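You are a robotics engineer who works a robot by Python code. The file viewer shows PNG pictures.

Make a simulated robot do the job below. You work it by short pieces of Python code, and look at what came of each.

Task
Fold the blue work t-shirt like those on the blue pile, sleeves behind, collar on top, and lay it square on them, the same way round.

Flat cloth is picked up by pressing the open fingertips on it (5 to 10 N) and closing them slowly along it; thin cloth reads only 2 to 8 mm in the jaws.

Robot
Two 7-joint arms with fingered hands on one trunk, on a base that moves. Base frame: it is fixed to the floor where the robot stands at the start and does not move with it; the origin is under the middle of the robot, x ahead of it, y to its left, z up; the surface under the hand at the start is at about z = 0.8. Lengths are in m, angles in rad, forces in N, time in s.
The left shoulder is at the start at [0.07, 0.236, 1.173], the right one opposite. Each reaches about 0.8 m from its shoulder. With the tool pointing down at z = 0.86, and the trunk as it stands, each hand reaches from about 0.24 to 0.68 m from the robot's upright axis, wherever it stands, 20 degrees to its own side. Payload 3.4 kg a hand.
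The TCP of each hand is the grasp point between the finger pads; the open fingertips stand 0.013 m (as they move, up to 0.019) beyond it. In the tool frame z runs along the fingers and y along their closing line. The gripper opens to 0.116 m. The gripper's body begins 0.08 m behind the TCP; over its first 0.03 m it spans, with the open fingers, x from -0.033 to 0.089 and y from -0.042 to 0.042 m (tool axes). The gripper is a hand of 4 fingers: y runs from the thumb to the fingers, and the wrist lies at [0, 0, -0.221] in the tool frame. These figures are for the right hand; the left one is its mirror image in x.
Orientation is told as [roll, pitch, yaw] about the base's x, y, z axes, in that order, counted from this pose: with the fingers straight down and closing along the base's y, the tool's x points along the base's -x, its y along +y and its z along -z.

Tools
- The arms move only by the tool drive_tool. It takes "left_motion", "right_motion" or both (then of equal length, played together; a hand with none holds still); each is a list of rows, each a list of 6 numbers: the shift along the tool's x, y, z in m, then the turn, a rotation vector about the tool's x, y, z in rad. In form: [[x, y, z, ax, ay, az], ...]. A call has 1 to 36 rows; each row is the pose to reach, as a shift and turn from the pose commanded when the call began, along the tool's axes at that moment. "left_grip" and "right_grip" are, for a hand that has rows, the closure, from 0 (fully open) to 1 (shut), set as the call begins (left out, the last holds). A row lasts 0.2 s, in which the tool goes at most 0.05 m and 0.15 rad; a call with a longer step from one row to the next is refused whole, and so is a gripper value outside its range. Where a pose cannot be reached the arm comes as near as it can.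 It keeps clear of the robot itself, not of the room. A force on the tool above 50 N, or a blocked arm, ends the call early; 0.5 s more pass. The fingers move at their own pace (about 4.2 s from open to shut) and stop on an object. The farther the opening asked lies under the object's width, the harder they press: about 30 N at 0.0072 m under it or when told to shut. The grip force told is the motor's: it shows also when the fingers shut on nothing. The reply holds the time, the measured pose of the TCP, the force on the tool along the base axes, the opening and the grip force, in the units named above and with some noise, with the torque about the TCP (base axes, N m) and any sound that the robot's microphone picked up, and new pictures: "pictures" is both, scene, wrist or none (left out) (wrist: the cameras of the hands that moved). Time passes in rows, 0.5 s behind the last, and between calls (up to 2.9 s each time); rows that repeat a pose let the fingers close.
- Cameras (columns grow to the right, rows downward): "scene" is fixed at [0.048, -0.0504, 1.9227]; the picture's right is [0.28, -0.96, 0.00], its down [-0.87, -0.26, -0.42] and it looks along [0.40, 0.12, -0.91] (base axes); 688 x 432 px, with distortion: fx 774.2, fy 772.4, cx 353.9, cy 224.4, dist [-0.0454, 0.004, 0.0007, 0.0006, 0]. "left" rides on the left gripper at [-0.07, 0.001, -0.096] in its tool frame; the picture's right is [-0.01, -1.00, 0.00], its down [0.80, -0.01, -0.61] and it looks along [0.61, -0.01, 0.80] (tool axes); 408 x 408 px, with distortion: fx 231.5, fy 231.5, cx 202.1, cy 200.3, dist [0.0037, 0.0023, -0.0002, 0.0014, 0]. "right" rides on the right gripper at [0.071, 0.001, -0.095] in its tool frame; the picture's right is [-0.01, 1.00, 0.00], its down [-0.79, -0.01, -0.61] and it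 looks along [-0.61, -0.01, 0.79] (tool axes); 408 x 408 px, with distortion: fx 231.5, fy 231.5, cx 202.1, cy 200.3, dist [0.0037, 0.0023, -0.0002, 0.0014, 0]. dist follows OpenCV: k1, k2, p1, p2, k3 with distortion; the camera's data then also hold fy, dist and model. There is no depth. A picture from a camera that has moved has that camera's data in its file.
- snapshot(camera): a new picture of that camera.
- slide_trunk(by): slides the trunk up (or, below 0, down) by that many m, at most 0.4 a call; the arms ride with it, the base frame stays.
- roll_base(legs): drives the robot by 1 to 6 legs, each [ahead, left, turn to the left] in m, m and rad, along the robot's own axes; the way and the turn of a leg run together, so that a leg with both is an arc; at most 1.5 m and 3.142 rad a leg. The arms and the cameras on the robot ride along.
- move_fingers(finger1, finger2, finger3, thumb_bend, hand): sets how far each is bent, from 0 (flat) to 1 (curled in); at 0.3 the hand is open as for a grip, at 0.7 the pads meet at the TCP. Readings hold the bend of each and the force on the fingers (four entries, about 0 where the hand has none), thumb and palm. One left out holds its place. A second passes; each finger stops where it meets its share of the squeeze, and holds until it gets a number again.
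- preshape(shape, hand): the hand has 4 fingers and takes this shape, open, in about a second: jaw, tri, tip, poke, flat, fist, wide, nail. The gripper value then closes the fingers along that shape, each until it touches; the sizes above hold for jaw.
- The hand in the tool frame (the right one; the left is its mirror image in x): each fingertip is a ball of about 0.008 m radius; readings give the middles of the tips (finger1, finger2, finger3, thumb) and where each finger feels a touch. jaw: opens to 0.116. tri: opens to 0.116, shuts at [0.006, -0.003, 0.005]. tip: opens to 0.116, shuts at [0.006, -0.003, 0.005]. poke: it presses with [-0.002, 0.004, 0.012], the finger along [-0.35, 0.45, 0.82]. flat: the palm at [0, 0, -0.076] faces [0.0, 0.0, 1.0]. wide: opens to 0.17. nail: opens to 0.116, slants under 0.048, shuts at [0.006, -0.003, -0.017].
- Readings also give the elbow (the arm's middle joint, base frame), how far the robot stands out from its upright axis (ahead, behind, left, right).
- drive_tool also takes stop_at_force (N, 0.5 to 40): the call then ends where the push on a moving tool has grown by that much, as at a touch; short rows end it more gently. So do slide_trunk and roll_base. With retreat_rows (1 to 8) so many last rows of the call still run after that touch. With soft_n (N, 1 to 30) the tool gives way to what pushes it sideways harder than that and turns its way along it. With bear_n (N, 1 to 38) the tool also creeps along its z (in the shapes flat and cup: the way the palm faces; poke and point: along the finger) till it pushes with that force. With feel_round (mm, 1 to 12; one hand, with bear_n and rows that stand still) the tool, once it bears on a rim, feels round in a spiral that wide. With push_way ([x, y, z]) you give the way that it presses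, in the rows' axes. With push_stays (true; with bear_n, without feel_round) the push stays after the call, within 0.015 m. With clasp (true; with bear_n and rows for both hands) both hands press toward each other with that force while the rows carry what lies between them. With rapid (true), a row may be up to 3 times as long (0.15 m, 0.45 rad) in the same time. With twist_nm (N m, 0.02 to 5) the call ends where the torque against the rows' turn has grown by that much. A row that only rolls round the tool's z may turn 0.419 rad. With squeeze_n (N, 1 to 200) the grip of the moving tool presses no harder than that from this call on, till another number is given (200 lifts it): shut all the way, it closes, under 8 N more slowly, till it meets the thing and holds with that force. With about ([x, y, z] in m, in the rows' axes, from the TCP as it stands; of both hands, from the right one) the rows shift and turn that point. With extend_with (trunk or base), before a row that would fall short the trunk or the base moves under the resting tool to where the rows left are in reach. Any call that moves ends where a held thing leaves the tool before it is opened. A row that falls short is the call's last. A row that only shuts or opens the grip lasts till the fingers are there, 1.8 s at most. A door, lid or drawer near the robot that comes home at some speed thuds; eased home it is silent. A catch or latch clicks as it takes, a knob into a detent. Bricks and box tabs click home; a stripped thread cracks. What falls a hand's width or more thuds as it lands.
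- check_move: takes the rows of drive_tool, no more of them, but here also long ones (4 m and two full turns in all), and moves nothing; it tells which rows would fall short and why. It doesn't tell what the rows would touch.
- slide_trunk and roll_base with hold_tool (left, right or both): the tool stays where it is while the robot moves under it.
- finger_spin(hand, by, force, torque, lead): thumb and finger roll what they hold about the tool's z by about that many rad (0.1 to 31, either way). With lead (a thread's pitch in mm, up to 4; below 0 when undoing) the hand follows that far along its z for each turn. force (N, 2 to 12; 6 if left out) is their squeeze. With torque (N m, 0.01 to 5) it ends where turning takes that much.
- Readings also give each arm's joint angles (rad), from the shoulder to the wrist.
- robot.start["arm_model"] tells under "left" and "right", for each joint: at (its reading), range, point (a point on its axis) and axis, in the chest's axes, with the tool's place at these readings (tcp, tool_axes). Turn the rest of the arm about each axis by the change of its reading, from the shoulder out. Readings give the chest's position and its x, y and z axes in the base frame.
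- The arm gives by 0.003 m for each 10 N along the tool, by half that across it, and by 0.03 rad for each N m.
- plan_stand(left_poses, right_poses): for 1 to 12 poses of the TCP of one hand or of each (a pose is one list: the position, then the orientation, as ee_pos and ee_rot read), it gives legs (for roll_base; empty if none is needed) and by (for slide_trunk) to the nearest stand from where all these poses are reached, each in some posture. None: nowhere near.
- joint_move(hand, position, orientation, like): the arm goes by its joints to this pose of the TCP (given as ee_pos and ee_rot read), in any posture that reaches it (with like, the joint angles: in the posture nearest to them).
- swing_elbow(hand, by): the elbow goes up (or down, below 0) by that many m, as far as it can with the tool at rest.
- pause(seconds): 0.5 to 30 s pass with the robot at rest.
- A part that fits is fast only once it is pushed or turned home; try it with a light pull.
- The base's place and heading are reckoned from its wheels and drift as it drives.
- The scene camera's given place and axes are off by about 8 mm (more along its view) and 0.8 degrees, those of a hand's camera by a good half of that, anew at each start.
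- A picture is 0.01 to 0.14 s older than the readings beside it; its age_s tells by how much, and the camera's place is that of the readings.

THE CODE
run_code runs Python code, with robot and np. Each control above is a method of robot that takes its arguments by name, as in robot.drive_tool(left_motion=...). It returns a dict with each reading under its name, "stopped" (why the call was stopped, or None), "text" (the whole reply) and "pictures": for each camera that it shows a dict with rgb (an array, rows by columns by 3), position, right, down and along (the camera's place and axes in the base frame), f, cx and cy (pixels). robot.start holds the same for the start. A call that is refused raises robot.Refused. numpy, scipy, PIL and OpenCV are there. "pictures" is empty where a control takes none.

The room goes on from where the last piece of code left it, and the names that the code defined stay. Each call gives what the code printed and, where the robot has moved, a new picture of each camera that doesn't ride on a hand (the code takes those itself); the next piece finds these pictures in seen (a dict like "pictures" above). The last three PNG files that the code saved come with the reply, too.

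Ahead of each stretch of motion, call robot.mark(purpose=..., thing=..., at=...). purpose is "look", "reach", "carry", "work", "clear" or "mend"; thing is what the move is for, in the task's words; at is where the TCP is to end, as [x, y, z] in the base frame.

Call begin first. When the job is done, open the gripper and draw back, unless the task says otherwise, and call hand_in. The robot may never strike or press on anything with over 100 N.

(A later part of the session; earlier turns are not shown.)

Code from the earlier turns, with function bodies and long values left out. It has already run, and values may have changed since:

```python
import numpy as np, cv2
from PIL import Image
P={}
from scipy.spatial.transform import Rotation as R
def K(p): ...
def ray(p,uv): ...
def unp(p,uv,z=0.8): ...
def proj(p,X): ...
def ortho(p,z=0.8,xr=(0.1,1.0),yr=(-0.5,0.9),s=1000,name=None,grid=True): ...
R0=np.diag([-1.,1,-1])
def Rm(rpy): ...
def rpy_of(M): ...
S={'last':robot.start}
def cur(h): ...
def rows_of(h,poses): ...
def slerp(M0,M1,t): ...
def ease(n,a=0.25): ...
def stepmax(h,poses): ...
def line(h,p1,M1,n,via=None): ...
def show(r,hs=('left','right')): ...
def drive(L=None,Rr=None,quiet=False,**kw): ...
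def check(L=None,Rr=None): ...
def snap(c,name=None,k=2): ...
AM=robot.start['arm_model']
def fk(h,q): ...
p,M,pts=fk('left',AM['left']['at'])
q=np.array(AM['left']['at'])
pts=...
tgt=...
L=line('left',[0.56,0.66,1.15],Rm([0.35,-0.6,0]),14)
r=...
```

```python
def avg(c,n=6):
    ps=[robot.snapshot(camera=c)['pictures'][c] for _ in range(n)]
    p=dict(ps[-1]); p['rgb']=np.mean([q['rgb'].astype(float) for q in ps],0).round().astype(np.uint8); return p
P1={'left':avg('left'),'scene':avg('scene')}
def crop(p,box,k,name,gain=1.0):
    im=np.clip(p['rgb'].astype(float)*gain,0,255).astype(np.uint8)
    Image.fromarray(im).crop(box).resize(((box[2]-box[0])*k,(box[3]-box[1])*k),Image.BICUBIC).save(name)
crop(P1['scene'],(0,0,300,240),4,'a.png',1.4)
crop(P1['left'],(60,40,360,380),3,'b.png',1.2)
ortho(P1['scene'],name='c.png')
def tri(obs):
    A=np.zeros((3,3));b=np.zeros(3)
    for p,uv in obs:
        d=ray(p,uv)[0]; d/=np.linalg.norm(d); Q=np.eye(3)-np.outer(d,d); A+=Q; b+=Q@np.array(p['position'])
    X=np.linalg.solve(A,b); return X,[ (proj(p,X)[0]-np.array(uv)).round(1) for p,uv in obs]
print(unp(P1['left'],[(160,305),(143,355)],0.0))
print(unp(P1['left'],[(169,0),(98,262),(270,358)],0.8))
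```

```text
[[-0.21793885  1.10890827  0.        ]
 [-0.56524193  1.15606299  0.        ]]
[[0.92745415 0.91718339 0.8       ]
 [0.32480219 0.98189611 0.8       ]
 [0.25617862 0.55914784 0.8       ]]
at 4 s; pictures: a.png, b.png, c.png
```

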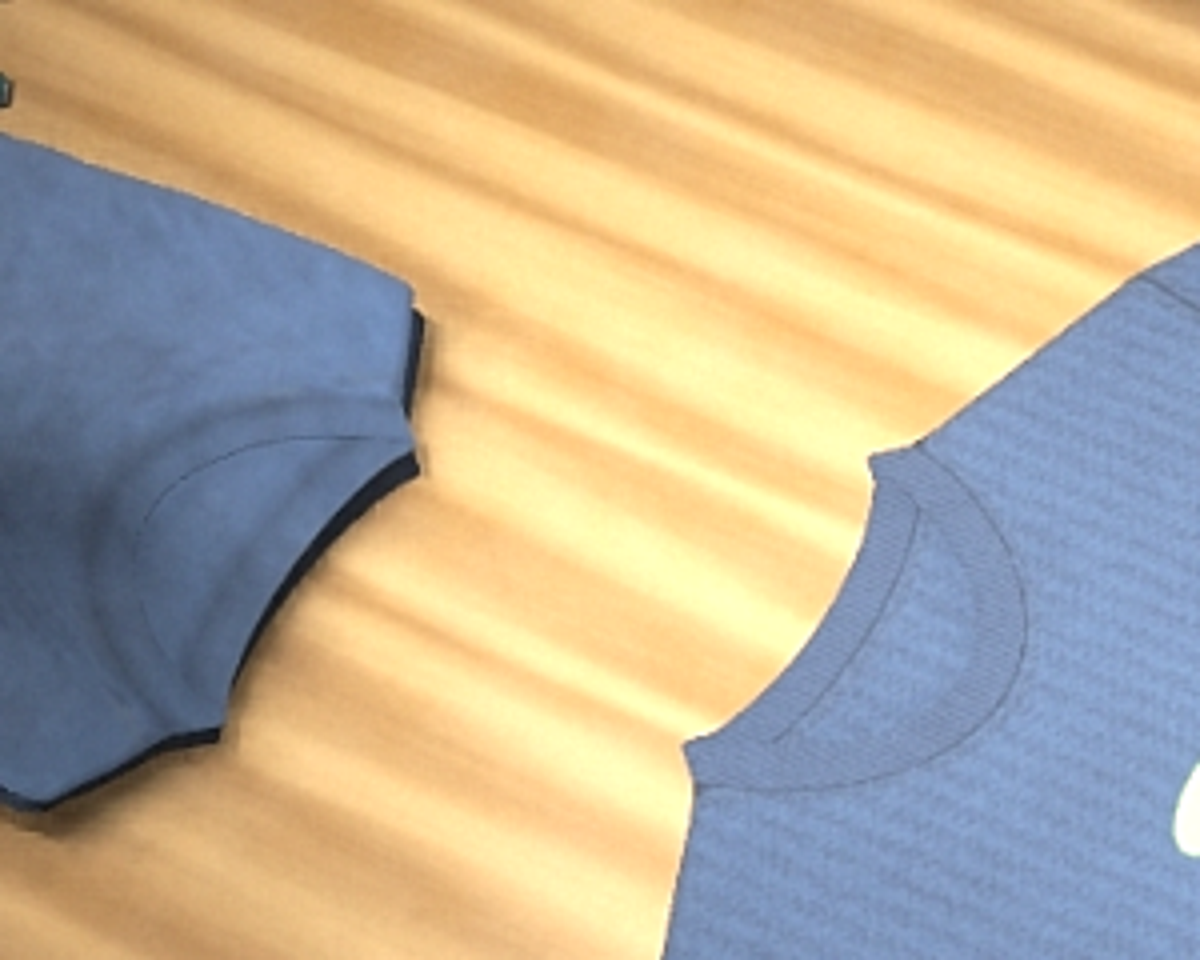

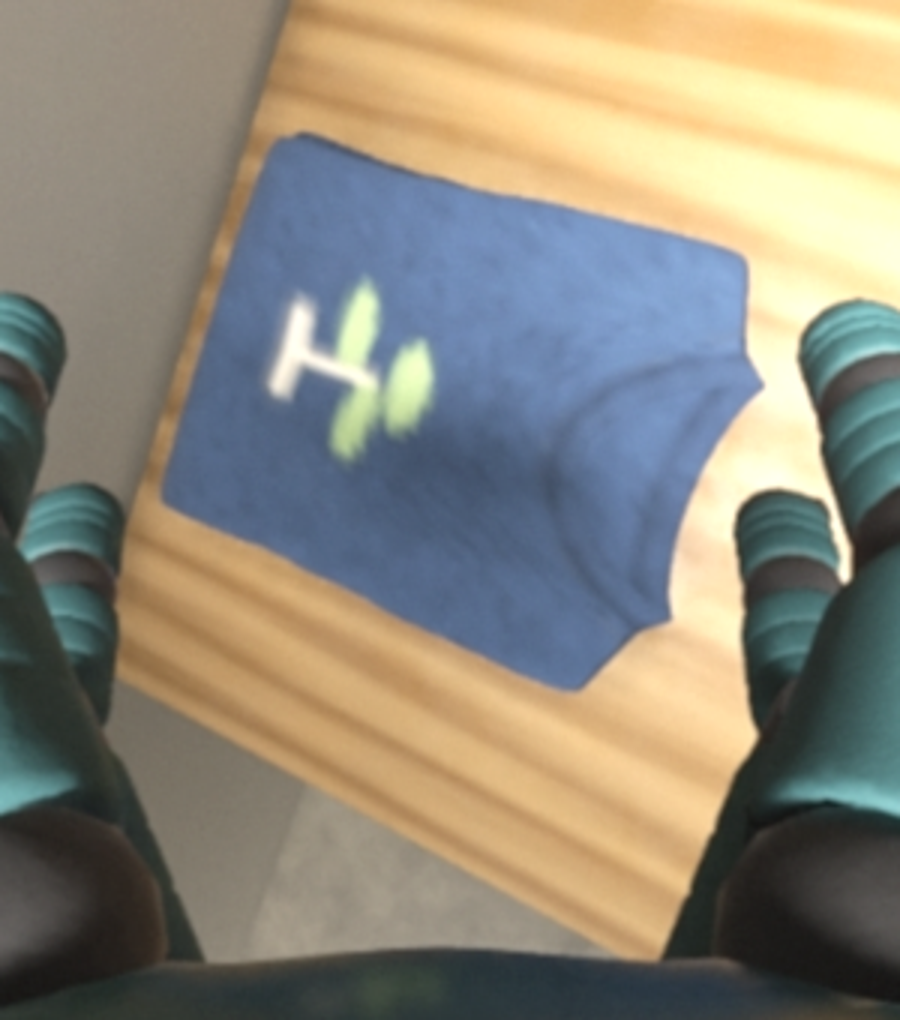

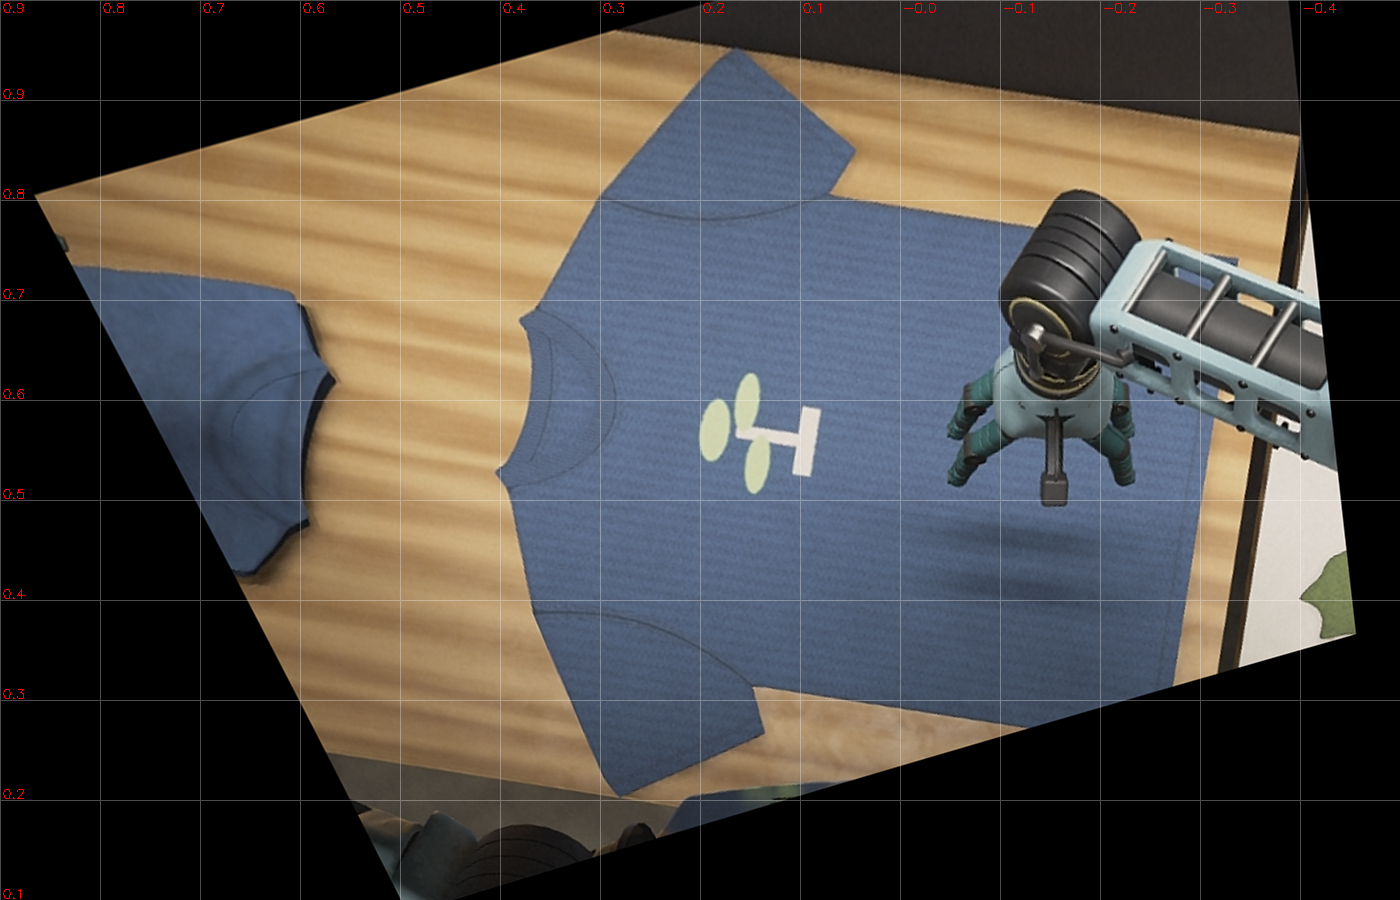

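```python
TH=np.radians(-8.7); U=np.array([np.cos(TH),np.sin(TH),0]); V=np.array([-np.sin(TH),np.cos(TH),0]); Z=np.array([0,0,1.])
def uv(X): X=np.array(X,float); return np.stack([X@U,X@V,X@Z],-1)
def W(u,v,z): return u*U+v*V+z*Z
sc=lambda x,y:((x+0.5)/4-0.5,(y+0.5)/4-0.5)
lf=lambda x,y:(60+(x+0.5)/3-0.5,40+(y+0.5)/3-0.5)
for n,a,b in [('far tip',sc(416,452),lf(764,385)),('near tip',sc(218,727),lf(670,621)),('far corner',sc(412,288),lf(746,256)),('near corner',sc(38,800),lf(578,689)),('neckline',sc(88,565),lf(550,470))]:
    X,e=tri([(P1['scene'],a),(P1['left'],b)]); print(n,uv(X).round(3),e)
for z in (0.81,0.82,0.83):
    print(z,uv(unp(P1['left'],[lf(764,385),lf(670,621),lf(746,256),lf(578,689),lf(278,138),lf(162,502)],z))[:,:2].round(3).tolist())
# table features seen by both at start
h=lambda x,y:((x+0.5)/2-0.5,(y+0.5)/2-0.5)
for n,a,b in [('neck',h(343,373),h(187,37)),('slv top',h(331,793),h(380,408)),('slv bot',h(550,766),h(516,362)),('pit',h(553,702),h(512,320))]:
    X,e=tri([(P['scene'],a),(P['left'],b)]); print(n,uv(X).round(3),e,uv(unp(P['scene'],a)).round(3),uv(unp(P['left'],b)).round(3))
for k,v in pts.items() if isinstance(pts,dict) else []: pass
print(uv(unp(P1['scene'],[sc(869,457),sc(683,745),sc(920,442),sc(694,788),sc(1142,273)])).round(3))
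print(uv(unp(P1['scene'],[h(764,44),h(862,162),h(824,196),h(320,538),h(1282,378),h(1225,545),h(1114,862),h(900,862),h(1372,272)])).round(3))
print('wall foot',uv(unp(P1['left'],[(160,305),(143,355)],0.0)).round(3),'table end',uv(unp(P1['left'],[(169,0),(98,262),(270,358)],0.8)).round(3))
def orthoT(p,z=0.8,ur=(0.1,1.0),vr=(-0.35,1.1),s=900,name=None,gain=1.2,step=0.1):
    H=int((ur[1]-ur[0])*s);Wd=int((vr[1]-vr[0])*s)
    A,B=np.meshgrid(ur[1]-np.arange(H)/s,vr[1]-np.arange(Wd)/s,indexing='ij')
    X=A.reshape(-1,1)*U+B.reshape(-1,1)*V+z*Z
    q=proj(p,X).astype(np.float32)
    im=cv2.remap(np.ascontiguousarray(p['rgb']),q[:,0].reshape(H,Wd),q[:,1].reshape(H,Wd),cv2.INTER_CUBIC)
    im=np.clip(im*gain,0,255).astype(np.uint8); ov=im.copy()
    for x in np.arange(np.ceil(ur[0]/step-1e-6)*step,ur[1]+1e-6,step):
        r=int(round((ur[1]-x)*s)); cv2.line(ov,(0,r),(Wd,r),(255,255,255),1)
        for I in(im,ov): cv2.putText(I,'%.2f'%x,(2,r-2),0,0.45,(255,0,0),1)
    for y in np.arange(np.ceil(vr[0]/step-1e-6)*step,vr[1]+1e-6,step):
        c=int(round((vr[1]-y)*s)); cv2.line(ov,(c,0),(c,H),(255,255,255),1)
        for I in(im,ov): cv2.putText(I,'%.2f'%y,(c+2,12),0,0.45,(255,0,0),1)
    im=cv2.addWeighted(im,0.75,ov,0.25,0)
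    if name: Image.fromarray(im).save(name)
    return im
orthoT(P1['scene'],name='a.png'); orthoT(P1['left'],z=0.815,ur=(0.2,0.75),vr=(0.55,1.15),s=1600,name='b.png',step=0.05)
```

```text
far tip [0.533 0.652 0.81 ] [array([ 1.1, -1.1]), array([-1.1,  1.2])]
near tip [0.383 0.65  0.815] [array([ 0.7, -0.4]), array([-0.6,  0.4])]
far corner [0.596 0.69  0.827] [array([ 0.9, -1.1]), array([-0.9,  1.3])]
near corner [0.322 0.687 0.828] [array([ 2.2, -0.7]), array([-1.6,  0.9])]
neckline [0.437 0.757 0.792] [array([ 4.4, -2. ]), array([-3.2,  2.4])]
0.81 [[0.536, 0.651], [0.383, 0.649], [0.604, 0.688], [0.319, 0.684], [0.598, 1.016], [0.317, 1.017]]
0.82 [[0.534, 0.652], [0.385, 0.65], [0.601, 0.689], [0.322, 0.684], [0.595, 1.009], [0.32, 1.01]]
0.83 [[0.533, 0.654], [0.387, 0.651], [0.598, 0.689], [0.325, 0.685], [0.592, 1.003], [0.323, 1.004]]
neck [0.465 0.486 0.787] [array([-0.9, -0.4]), array([ 1.2, -0.1])] [[0.461 0.478 0.8  ]] [[0.466 0.483 0.8  ]]
slv top [0.159 0.309 0.798] [array([0.7, 0. ]), array([-0.4,  0.2])] [[0.159 0.309 0.8  ]] [[0.162 0.308 0.8  ]]
slv bot [0.245 0.175 0.798] [array([-0.3, -0. ]), array([ 0.2, -0.1])] [[0.245 0.174 0.8  ]] [[0.245 0.176 0.8  ]]
pit [0.29  0.194 0.797] [array([ 0.6, -0.2]), array([-0.5,  0.2])] [[0.288 0.194 0.8  ]] [[0.292 0.195 0.8  ]]
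[[0.615 0.479 0.8  ]
 [0.461 0.48  0.8  ]
 [0.631 0.463 0.8  ]
 [0.445 0.466 0.8  ]
 [0.75  0.417 0.8  ]]
[[ 0.917  0.305  0.8  ]
 [ 0.834  0.174  0.8  ]
 [ 0.787  0.19   0.8  ]
 [ 0.327  0.42   0.8  ]
 [ 0.784 -0.221  0.8  ]
 [ 0.622 -0.222  0.8  ]
 [ 0.353 -0.223  0.8  ]
 [ 0.289 -0.084  0.8  ]
 [ 0.916 -0.263  0.8  ]]
wall foot [[-0.383  1.063  0.   ]
 [-0.734  1.057  0.   ]] table end [[0.778 1.047 0.8  ]
 [0.173 1.02  0.8  ]
 [0.169 0.591 0.8  ]]
at 4 s; pictures: a.png, b.png
```

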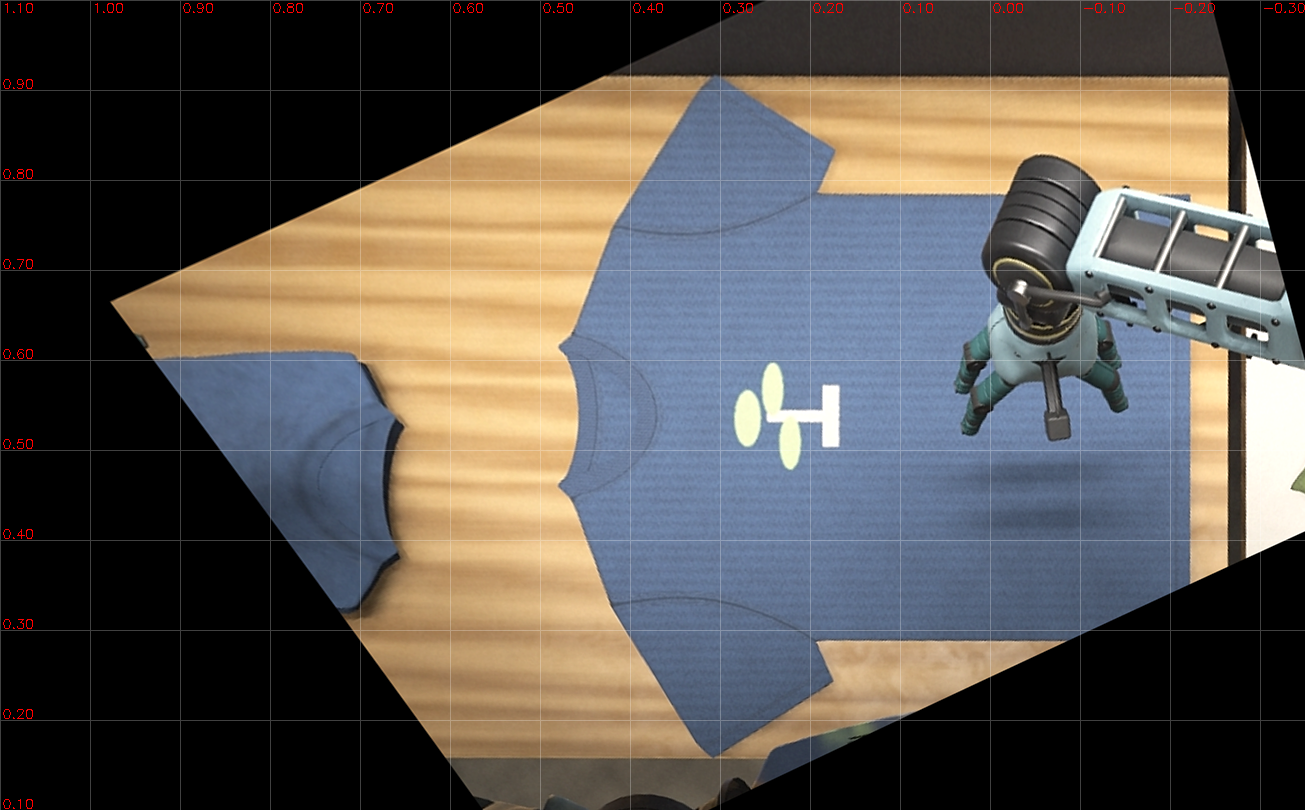

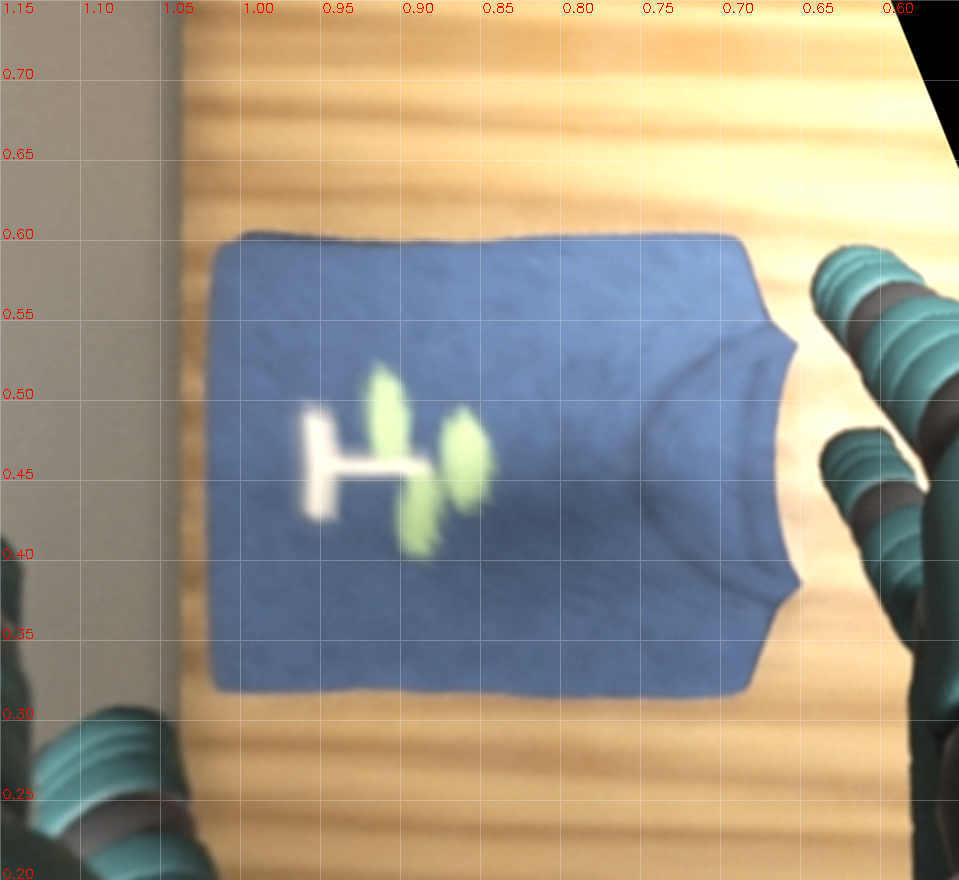

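```python
YA=np.pi/2+TH
def Mt(yaw=YA,fwd=0.,side=0.):
    # fwd: fingers lean toward +u ; side: fingers lean toward +v
    return R.from_rotvec(U*side).as_matrix()@R.from_rotvec(-V*fwd).as_matrix()@Rm([0,0,yaw])
gL=W(0.398,0.405,0.845); gR=W(0.398,-0.194,0.845)
L=line('left',gL,Mt(),18,via=[gL+Z*0.16]); Rr=line('right',gR,Mt(),18,via=[gR+Z*0.12])
print(stepmax('left',L),stepmax('right',Rr)); r=check(L,Rr)
if 'short' not in r['text']:
    robot.mark(purpose='reach',thing='the blue work t-shirt, near fold line at shoulder and hem',at=gL.tolist())
    r=drive(L,Rr,left_grip=0.6,right_grip=0.6)
    print(r['left_fingertips'],r['right_fingertips'],r['left_bend'])
    P2={c:avg(c,3) for c in('left','right','scene')}
    Image.fromarray(np.hstack([P2['left']['rgb'],P2['right']['rgb']])).resize((1632,816),Image.BICUBIC).save('a.png')
    a=orthoT(P2['left'],ur=(0.27,0.53),vr=(0.25,0.51),s=2500,step=0.02); b=orthoT(P2['right'],ur=(0.27,0.53),vr=(-0.3,-0.04),s=2500,step=0.02)
    Image.fromarray(np.hstack([a,b])).save('b.png')
```

```text
(np.float64(0.04183447056852025), np.float64(0.09866497440689599)) (np.float64(0.02032685974393836), np.float64(0.09620835739939639))
every row is in reach
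left fingertips at the last pose, as now bent (base frame): [[0.393, 0.368, 0.84], [0.388, 0.331, 0.84], [0.518, 0.311, 0.841], [0.524, 0.348, 0.841]]
right fingertips at the last pose, as now bent (base frame): [[0.296, -0.261, 0.84], [0.301, -0.224, 0.84], [0.432, -0.244, 0.84], [0.426, -0.281, 0.84]]
t 8.7 stopped None
left [0.4559, 0.3383, 0.8463] [-0.004, 0.0, 1.417] F [-0.1, 0.1, -0.3] w 0.046 gf 0.1 elbow [0.206, 0.475, 1.186] q [1.772, 1.141, -2.142, 1.775, -1.569, 1.168, 0.456]
right [0.3646, -0.2523, 0.8442] [0.005, -0.003, 1.414] F [0.0, -0.1, 0.1] w 0.0463 gf 0.1 elbow [0.194, -0.481, 1.179] q [1.73, 1.192, -2.124, 2.206, -1.768, 1.21, 1.189]
base [-0.0031, 0.0048, -0.004] chest [0.0028, 0.0002, 1.174]
[[-0.0191, 0.03, 0.0038], [0.0192, 0.0313, 0.0043], [0.0187, -0.031, 0.005], [-0.0186, -0.0311, 0.0048]] [[0.0195, 0.0311, 0.0037], [-0.0186, 0.0314, 0.0038], [-0.0188, -0.0313, 0.0034], [0.0192, -0.0309, 0.0051]] [0.54, 0.54, 0.54, 0.54]
at 9 s; pictures: scene, a.png, b.png
```

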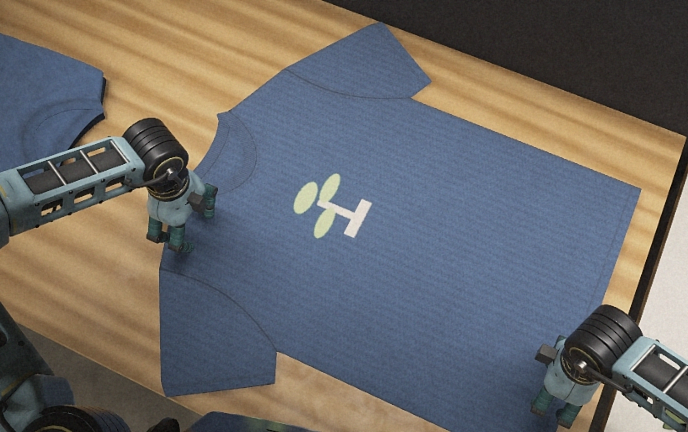

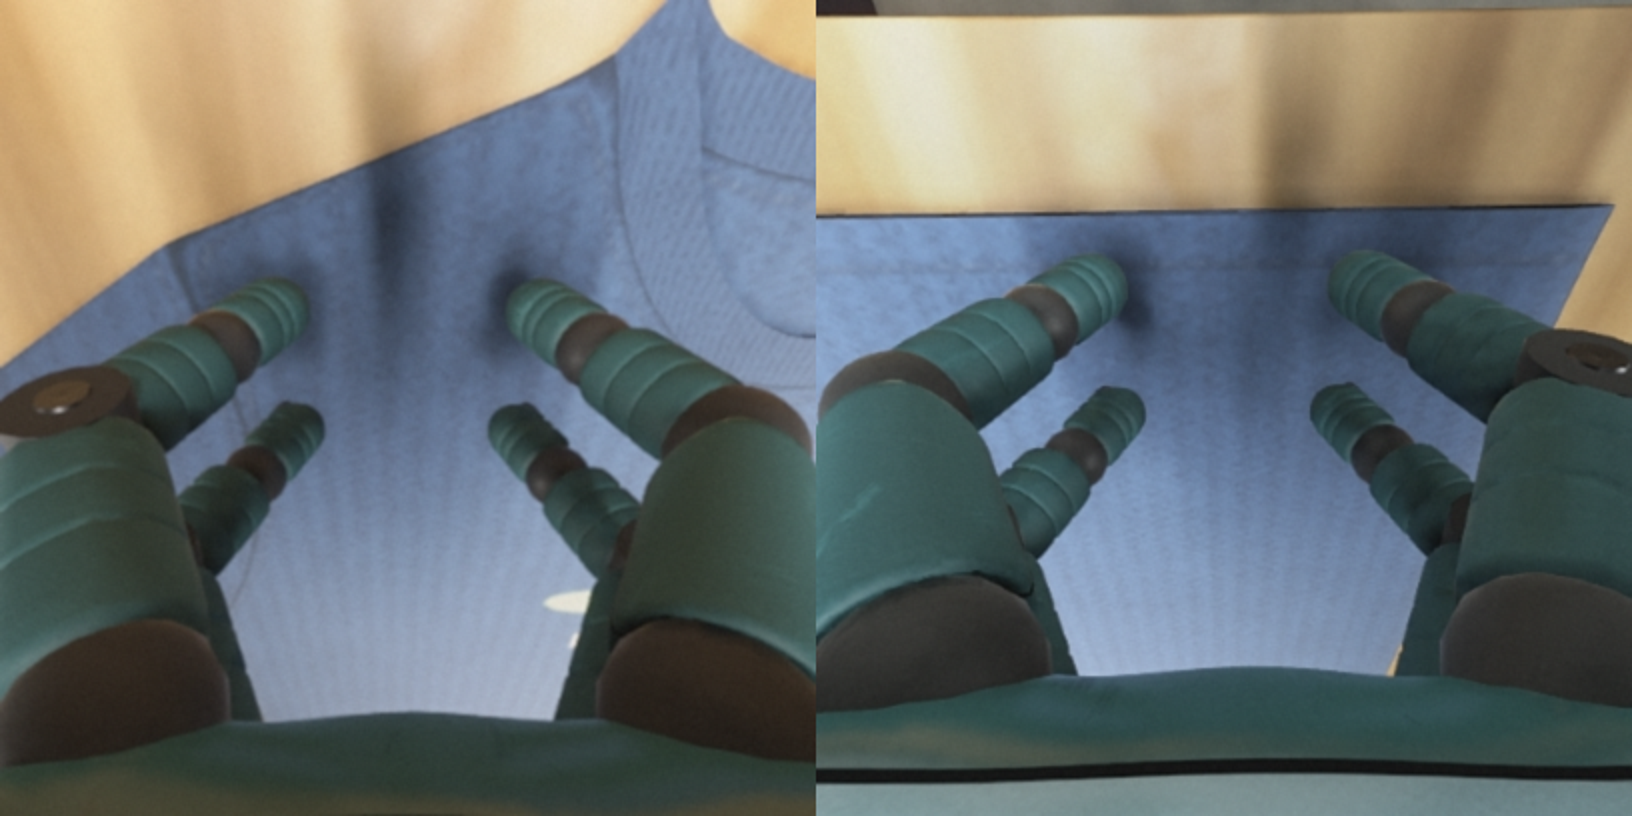

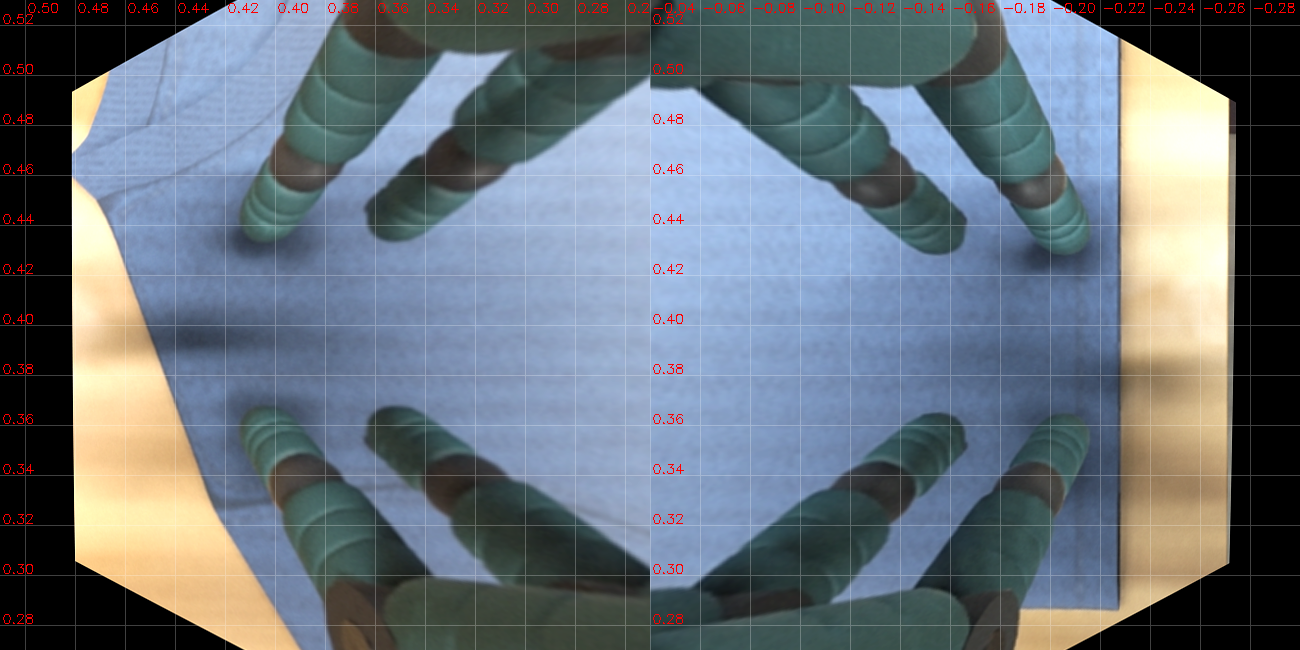

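```python
gL=W(0.401,0.410,0.819); gR=W(0.396,-0.197,0.819)
r=drive(line('left',gL,Mt(),3),line('right',gR,Mt(),3))
z6=[[0]*6]
r=robot.drive_tool(left_motion=z6*6,right_motion=z6*6,bear_n=7); S['last']=r; show(r); print(r['text'][-600:])
```

```text
t 9.9 stopped None
left [0.4582, 0.3461, 0.818] [0.003, 0.002, 1.424] F [0.5, 0.0, 0.0] w 0.046 gf 0.0 elbow [0.214, 0.471, 1.177] q [1.702, 1.112, -2.15, 1.705, -1.571, 1.105, 0.431]
right [0.3609, -0.2551, 0.82] [-0.005, 0.002, 1.424] F [0.0, -0.2, 0.4] w 0.0463 gf 0.2 elbow [0.197, -0.48, 1.171] q [1.672, 1.182, -2.15, 2.189, -1.843, 1.155, 1.203]
base [-0.0031, 0.0048, -0.004] chest [0.0028, 0.0002, 1.174]
t 11.7 stopped None
left [0.458, 0.3459, 0.8146] [-0.002, 0.002, 1.424] F [0.8, 1.2, 8.2] w 0.0465 gf 0.1 elbow [0.215, 0.47, 1.176] q [1.689, 1.105, -2.149, 1.698, -1.576, 1.093, 0.431]
right [0.3611, -0.2552, 0.8156] [-0.005, 0.002, 1.422] F [0.0, -0.3, 7.9] w 0.046 gf 0.1 elbow [0.2, -0.478, 1.17] q [1.658, 1.169, -2.15, 2.173, -1.848, 1.145, 1.204]
base [-0.0031, 0.0048, -0.004] chest [0.0011, 0.0002, 1.1741]
ingertips: [[0.0185, 0.0316, 0.0043], [-0.0193, 0.031, 0.0048], [-0.0188, -0.0313, 0.0034], [0.0192, -0.0309, 0.0051]]
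right_joint angles: [1.658, 1.169, -2.15, 2.173, -1.848, 1.145, 1.204]
right_elbow: [0.2, -0.478, 1.17]
left joints allow a turn about the tool's z of: [3.316, -2.443]
right joints allow a turn about the tool's z of: [1.745, -4.189]
trunk travel left (down, up): [-0.679, 0.261]
robot x, y, heading: [-0.0031, 0.0048, -0.004]
stands out: [0.52, 0.26, 0.54, 0.55]
chest position: [0.0011, 0.0002, 1.1741]
chest axes: [[1.0, 0.0, -0.0009], [0.0, 1.0, -0.0002], [0.0009, 0.0002, 1.0]]
at 12 s; pictures: scene
```

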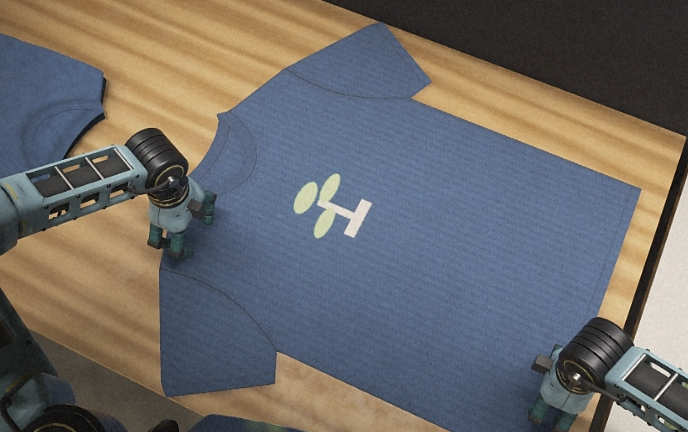

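```python
def hands(name='a.png',n=1):
    p={c:avg(c,n) for c in('left','right')}
    Image.fromarray(np.hstack([p['left']['rgb'],p['right']['rgb']])).resize((1632,816),Image.BICUBIC).save(name); return p
r=robot.drive_tool(left_motion=z6*9,right_motion=z6*9,bear_n=7,left_grip=1,right_grip=1); S['last']=r; show(r)
print(r['left_fingertips'],r['right_fingertips'],r['left_finger forces'],r['right_finger forces'])
hands();
```

```text
t 16.0 stopped None
left [0.4579, 0.3454, 0.8157] [0.0, 0.003, 1.424] F [0.3, -1.2, 7.0] w 0.0008 gf 30.4 elbow [0.215, 0.47, 1.176] q [1.689, 1.107, -2.147, 1.698, -1.573, 1.098, 0.429]
right [0.361, -0.2549, 0.8171] [-0.007, 0.0, 1.424] F [-0.1, 0.2, 7.5] w 0.0 gf 30.2 elbow [0.199, -0.479, 1.17] q [1.66, 1.175, -2.149, 2.18, -1.848, 1.147, 1.204]
base [-0.0031, 0.0048, -0.004] chest [0.0013, 0.0, 1.174]
[[-0.0194, 0.0079, 0.005], [0.0193, 0.0094, 0.0055], [0.0196, -0.0082, 0.0046], [-0.0183, -0.0091, 0.0045]] [[0.0187, 0.0106, 0.0046], [-0.0186, 0.0091, 0.0056], [-0.0187, -0.0069, 0.0048], [0.0177, -0.0043, 0.0056]] [0.0, 0.1, 0.0, 0.0, 0.1, 0.0] [0.1, 0.1, 0.0, 0.0, 0.1, 0.0]
at 16 s; pictures: scene, a.png
```

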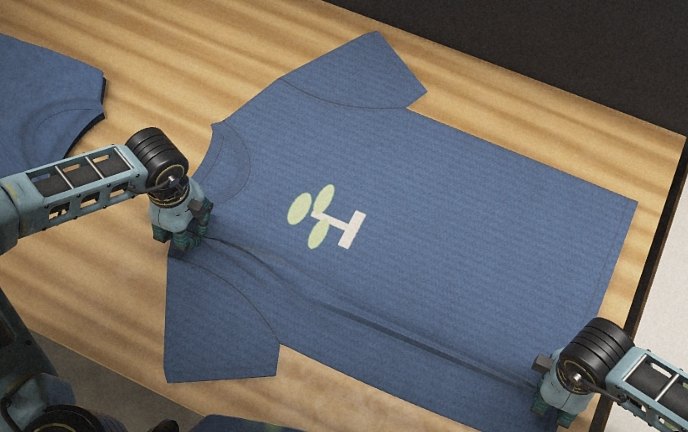

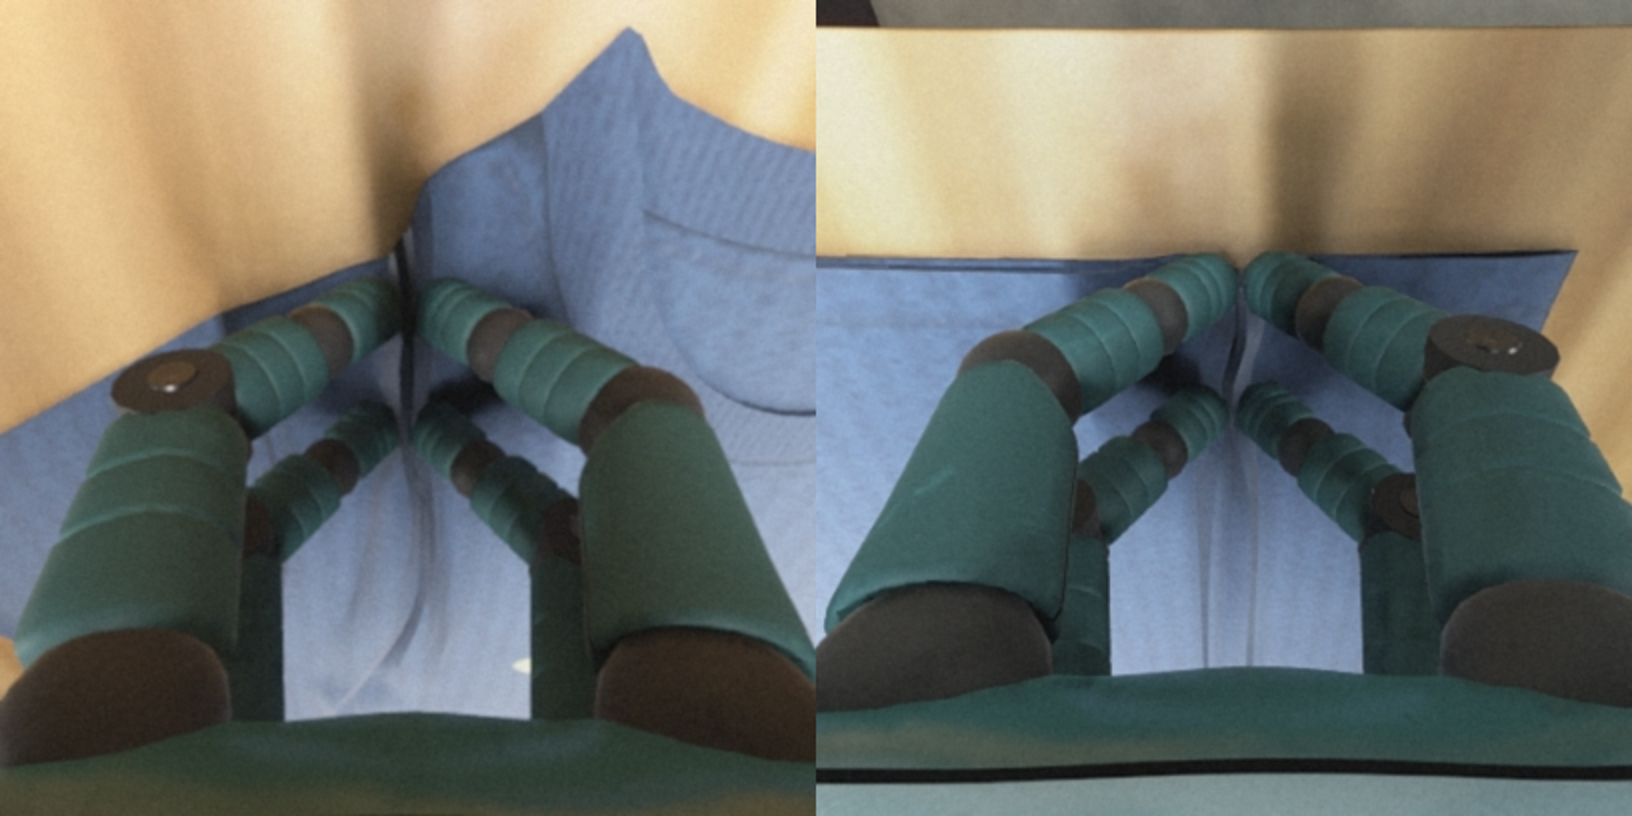

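```python
gL=W(0.42,0.411,0.99); gR=W(0.42,-0.198,0.99)
robot.mark(purpose='work',thing='the blue work t-shirt: lift by the near fold line so that the side hangs behind',at=W(0.45,0.411,1.36).tolist())
r=drive(line('left',gL,Mt(),10),line('right',gR,Mt(),10))
hands(); s=snap('scene','b.png')
```

```text
t 18.5 stopped None
left [0.4773, 0.3426, 0.9874] [0.005, -0.002, 1.417] F [0.3, -0.3, -1.0] w 0.0008 gf 29.9 elbow [0.2, 0.473, 1.22] q [2.007, 1.138, -1.995, 1.719, -1.4, 1.525, 0.386]
right [0.3857, -0.2594, 0.9882] [-0.002, 0.004, 1.424] F [0.4, 1.1, -1.2] w 0.0 gf 30.3 elbow [0.179, -0.485, 1.212] q [2.007, 1.236, -1.909, 2.192, -1.419, 1.552, 1.079]
base [-0.0031, 0.0048, -0.004] chest [0.0029, 0.0002, 1.1721]
at 19 s; pictures: scene, a.png, b.png
```

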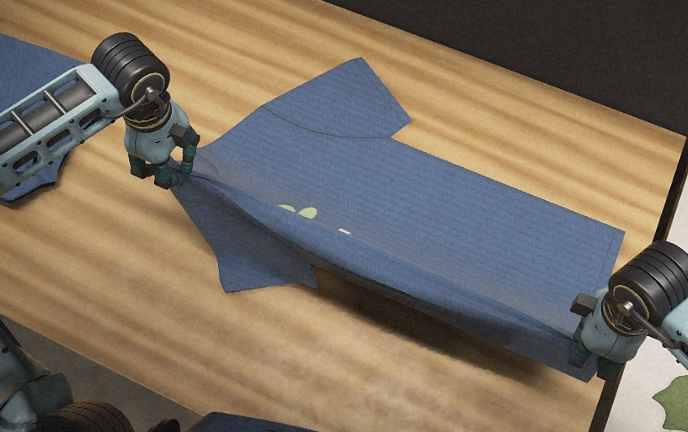

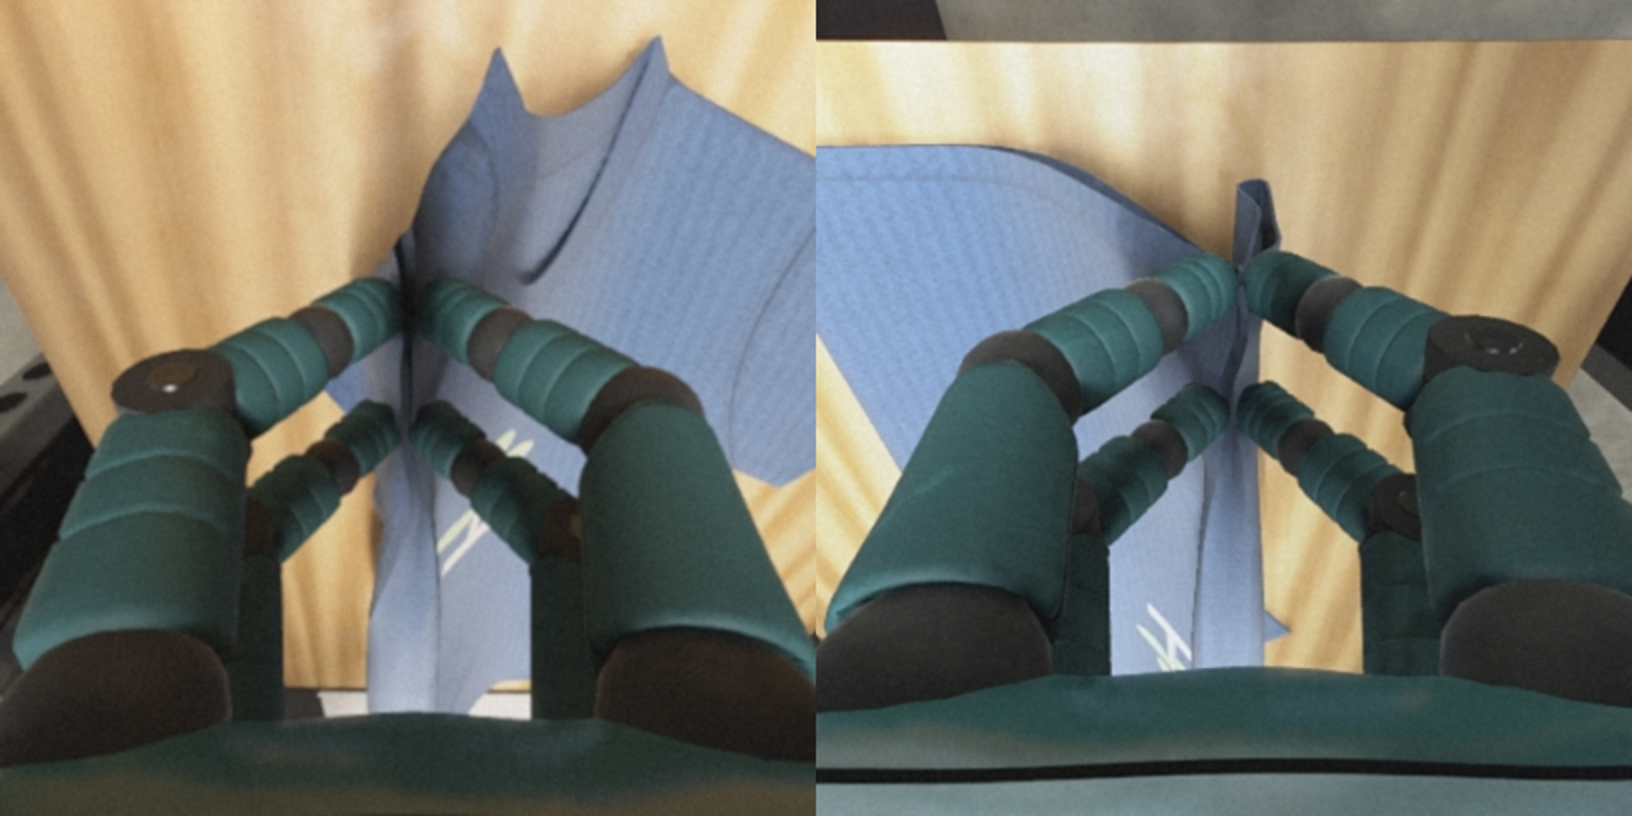

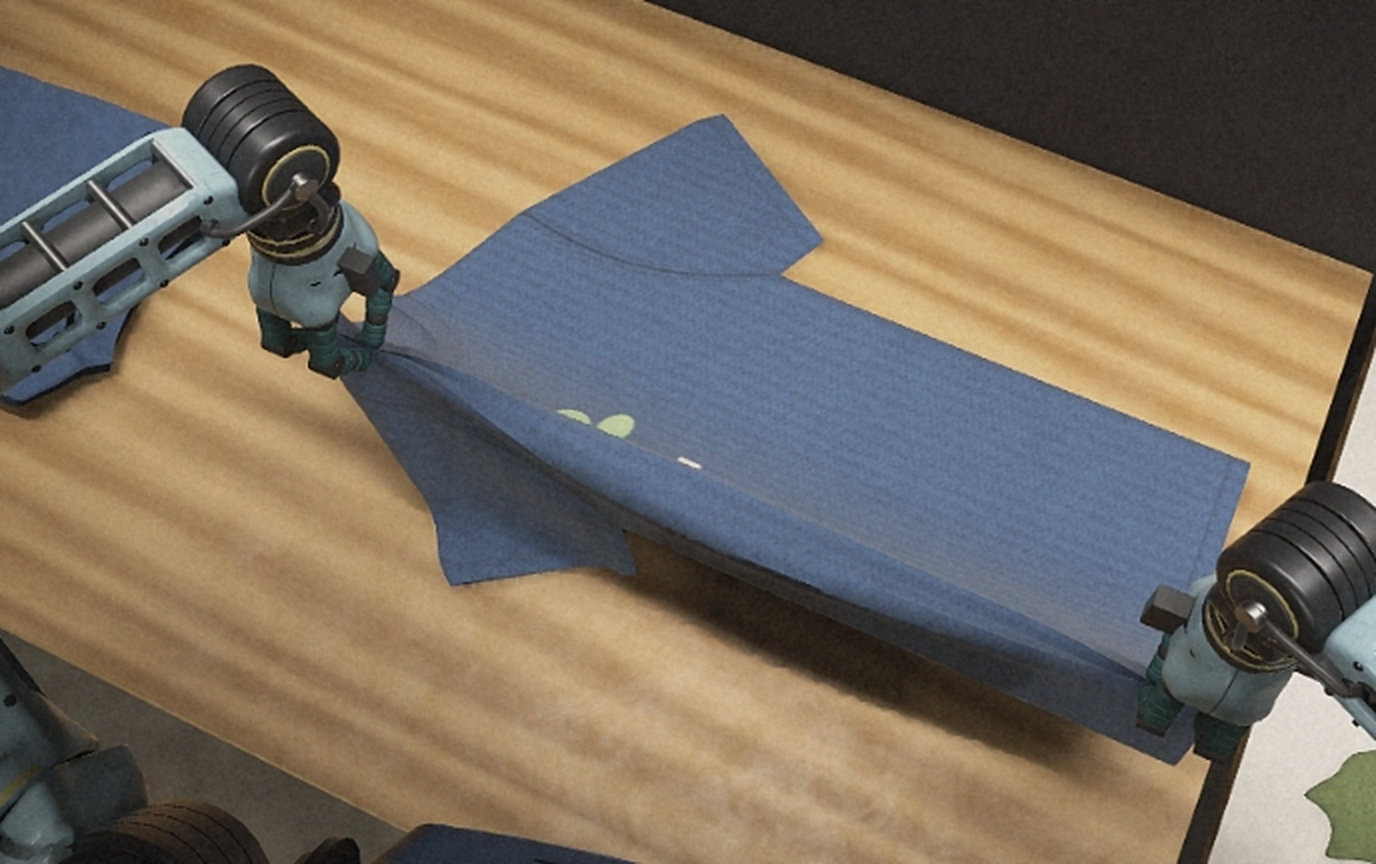

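```python
gL=W(0.43,0.415,1.13); gR=W(0.43,-0.202,1.13)
L=line('left',gL,Mt(fwd=0.15),8);Rr=line('right',gR,Mt(fwd=0.15),8)
r=check(L,Rr)
if 'short' not in r['text']:
    r=drive(L,Rr)
    r=robot.slide_trunk(by=0.22); S['last']=r; show(r)
    hands(); s=snap('scene','b.png'); print({k:v for k,v in s.items() if k!='rgb'})
```

```text
every row is in reach
left fingertips at the last pose, as now bent (base frame): [[0.484, 0.365, 1.123], [0.477, 0.328, 1.123], [0.493, 0.325, 1.126], [0.5, 0.363, 1.127]]
right fingertips at the last pose, as now bent (base frame): [[0.381, -0.282, 1.123], [0.388, -0.245, 1.122], [0.405, -0.247, 1.126], [0.397, -0.284, 1.125]]
t 21.1 stopped None
left [0.4881, 0.3449, 1.1294] [-0.15, 0.0, 1.419] F [0.1, -2.0, -1.3] w 0.0008 gf 29.6 elbow [0.189, 0.47, 1.254] q [2.222, 1.121, -1.848, 1.641, -1.325, 1.721, 0.36]
right [0.3946, -0.265, 1.1293] [-0.141, -0.003, 1.417] F [0.7, 1.4, -1.3] w 0.0 gf 30.0 elbow [0.174, -0.48, 1.246] q [2.208, 1.192, -1.672, 2.087, -1.241, 1.805, 1.073]
base [-0.0031, 0.0048, -0.004] chest [0.0028, 0.0003, 1.1728]
t 24.6 stopped None
left [0.4888, 0.3449, 1.3488] [-0.15, 0.0, 1.419] F [-0.3, -1.6, -1.1] w 0.0008 gf 30.1 elbow [0.189, 0.471, 1.474] q [2.229, 1.122, -1.855, 1.642, -1.323, 1.717, 0.36]
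right [0.3956, -0.2648, 1.3486] [-0.141, -0.003, 1.417] F [0.2, 1.1, -1.5] w 0.0 gf 29.8 elbow [0.173, -0.479, 1.47] q [2.244, 1.19, -1.714, 2.087, -1.236, 1.791, 1.07]
base [-0.0031, 0.0048, -0.004] chest [0.0037, 0.0002, 1.3928]
{'position': array([ 0.048 , -0.0504,  1.9227]), 'right': array([ 0.2823, -0.9593,  0.    ]), 'down': array([-0.8708, -0.2562, -0.4196]), 'along': array([ 0.4026,  0.1185, -0.9077]), 'f': 774.2, 'cx': 353.9, 'cy': 224.4, 'fy': 772.4, 'dist': array([-0.0454,  0.004 ,  0.0007,  0.0006,  0.    ]), 'model': 'radial', 'age_s': 0.125}
at 25 s; pictures: scene, a.png, b.png
```

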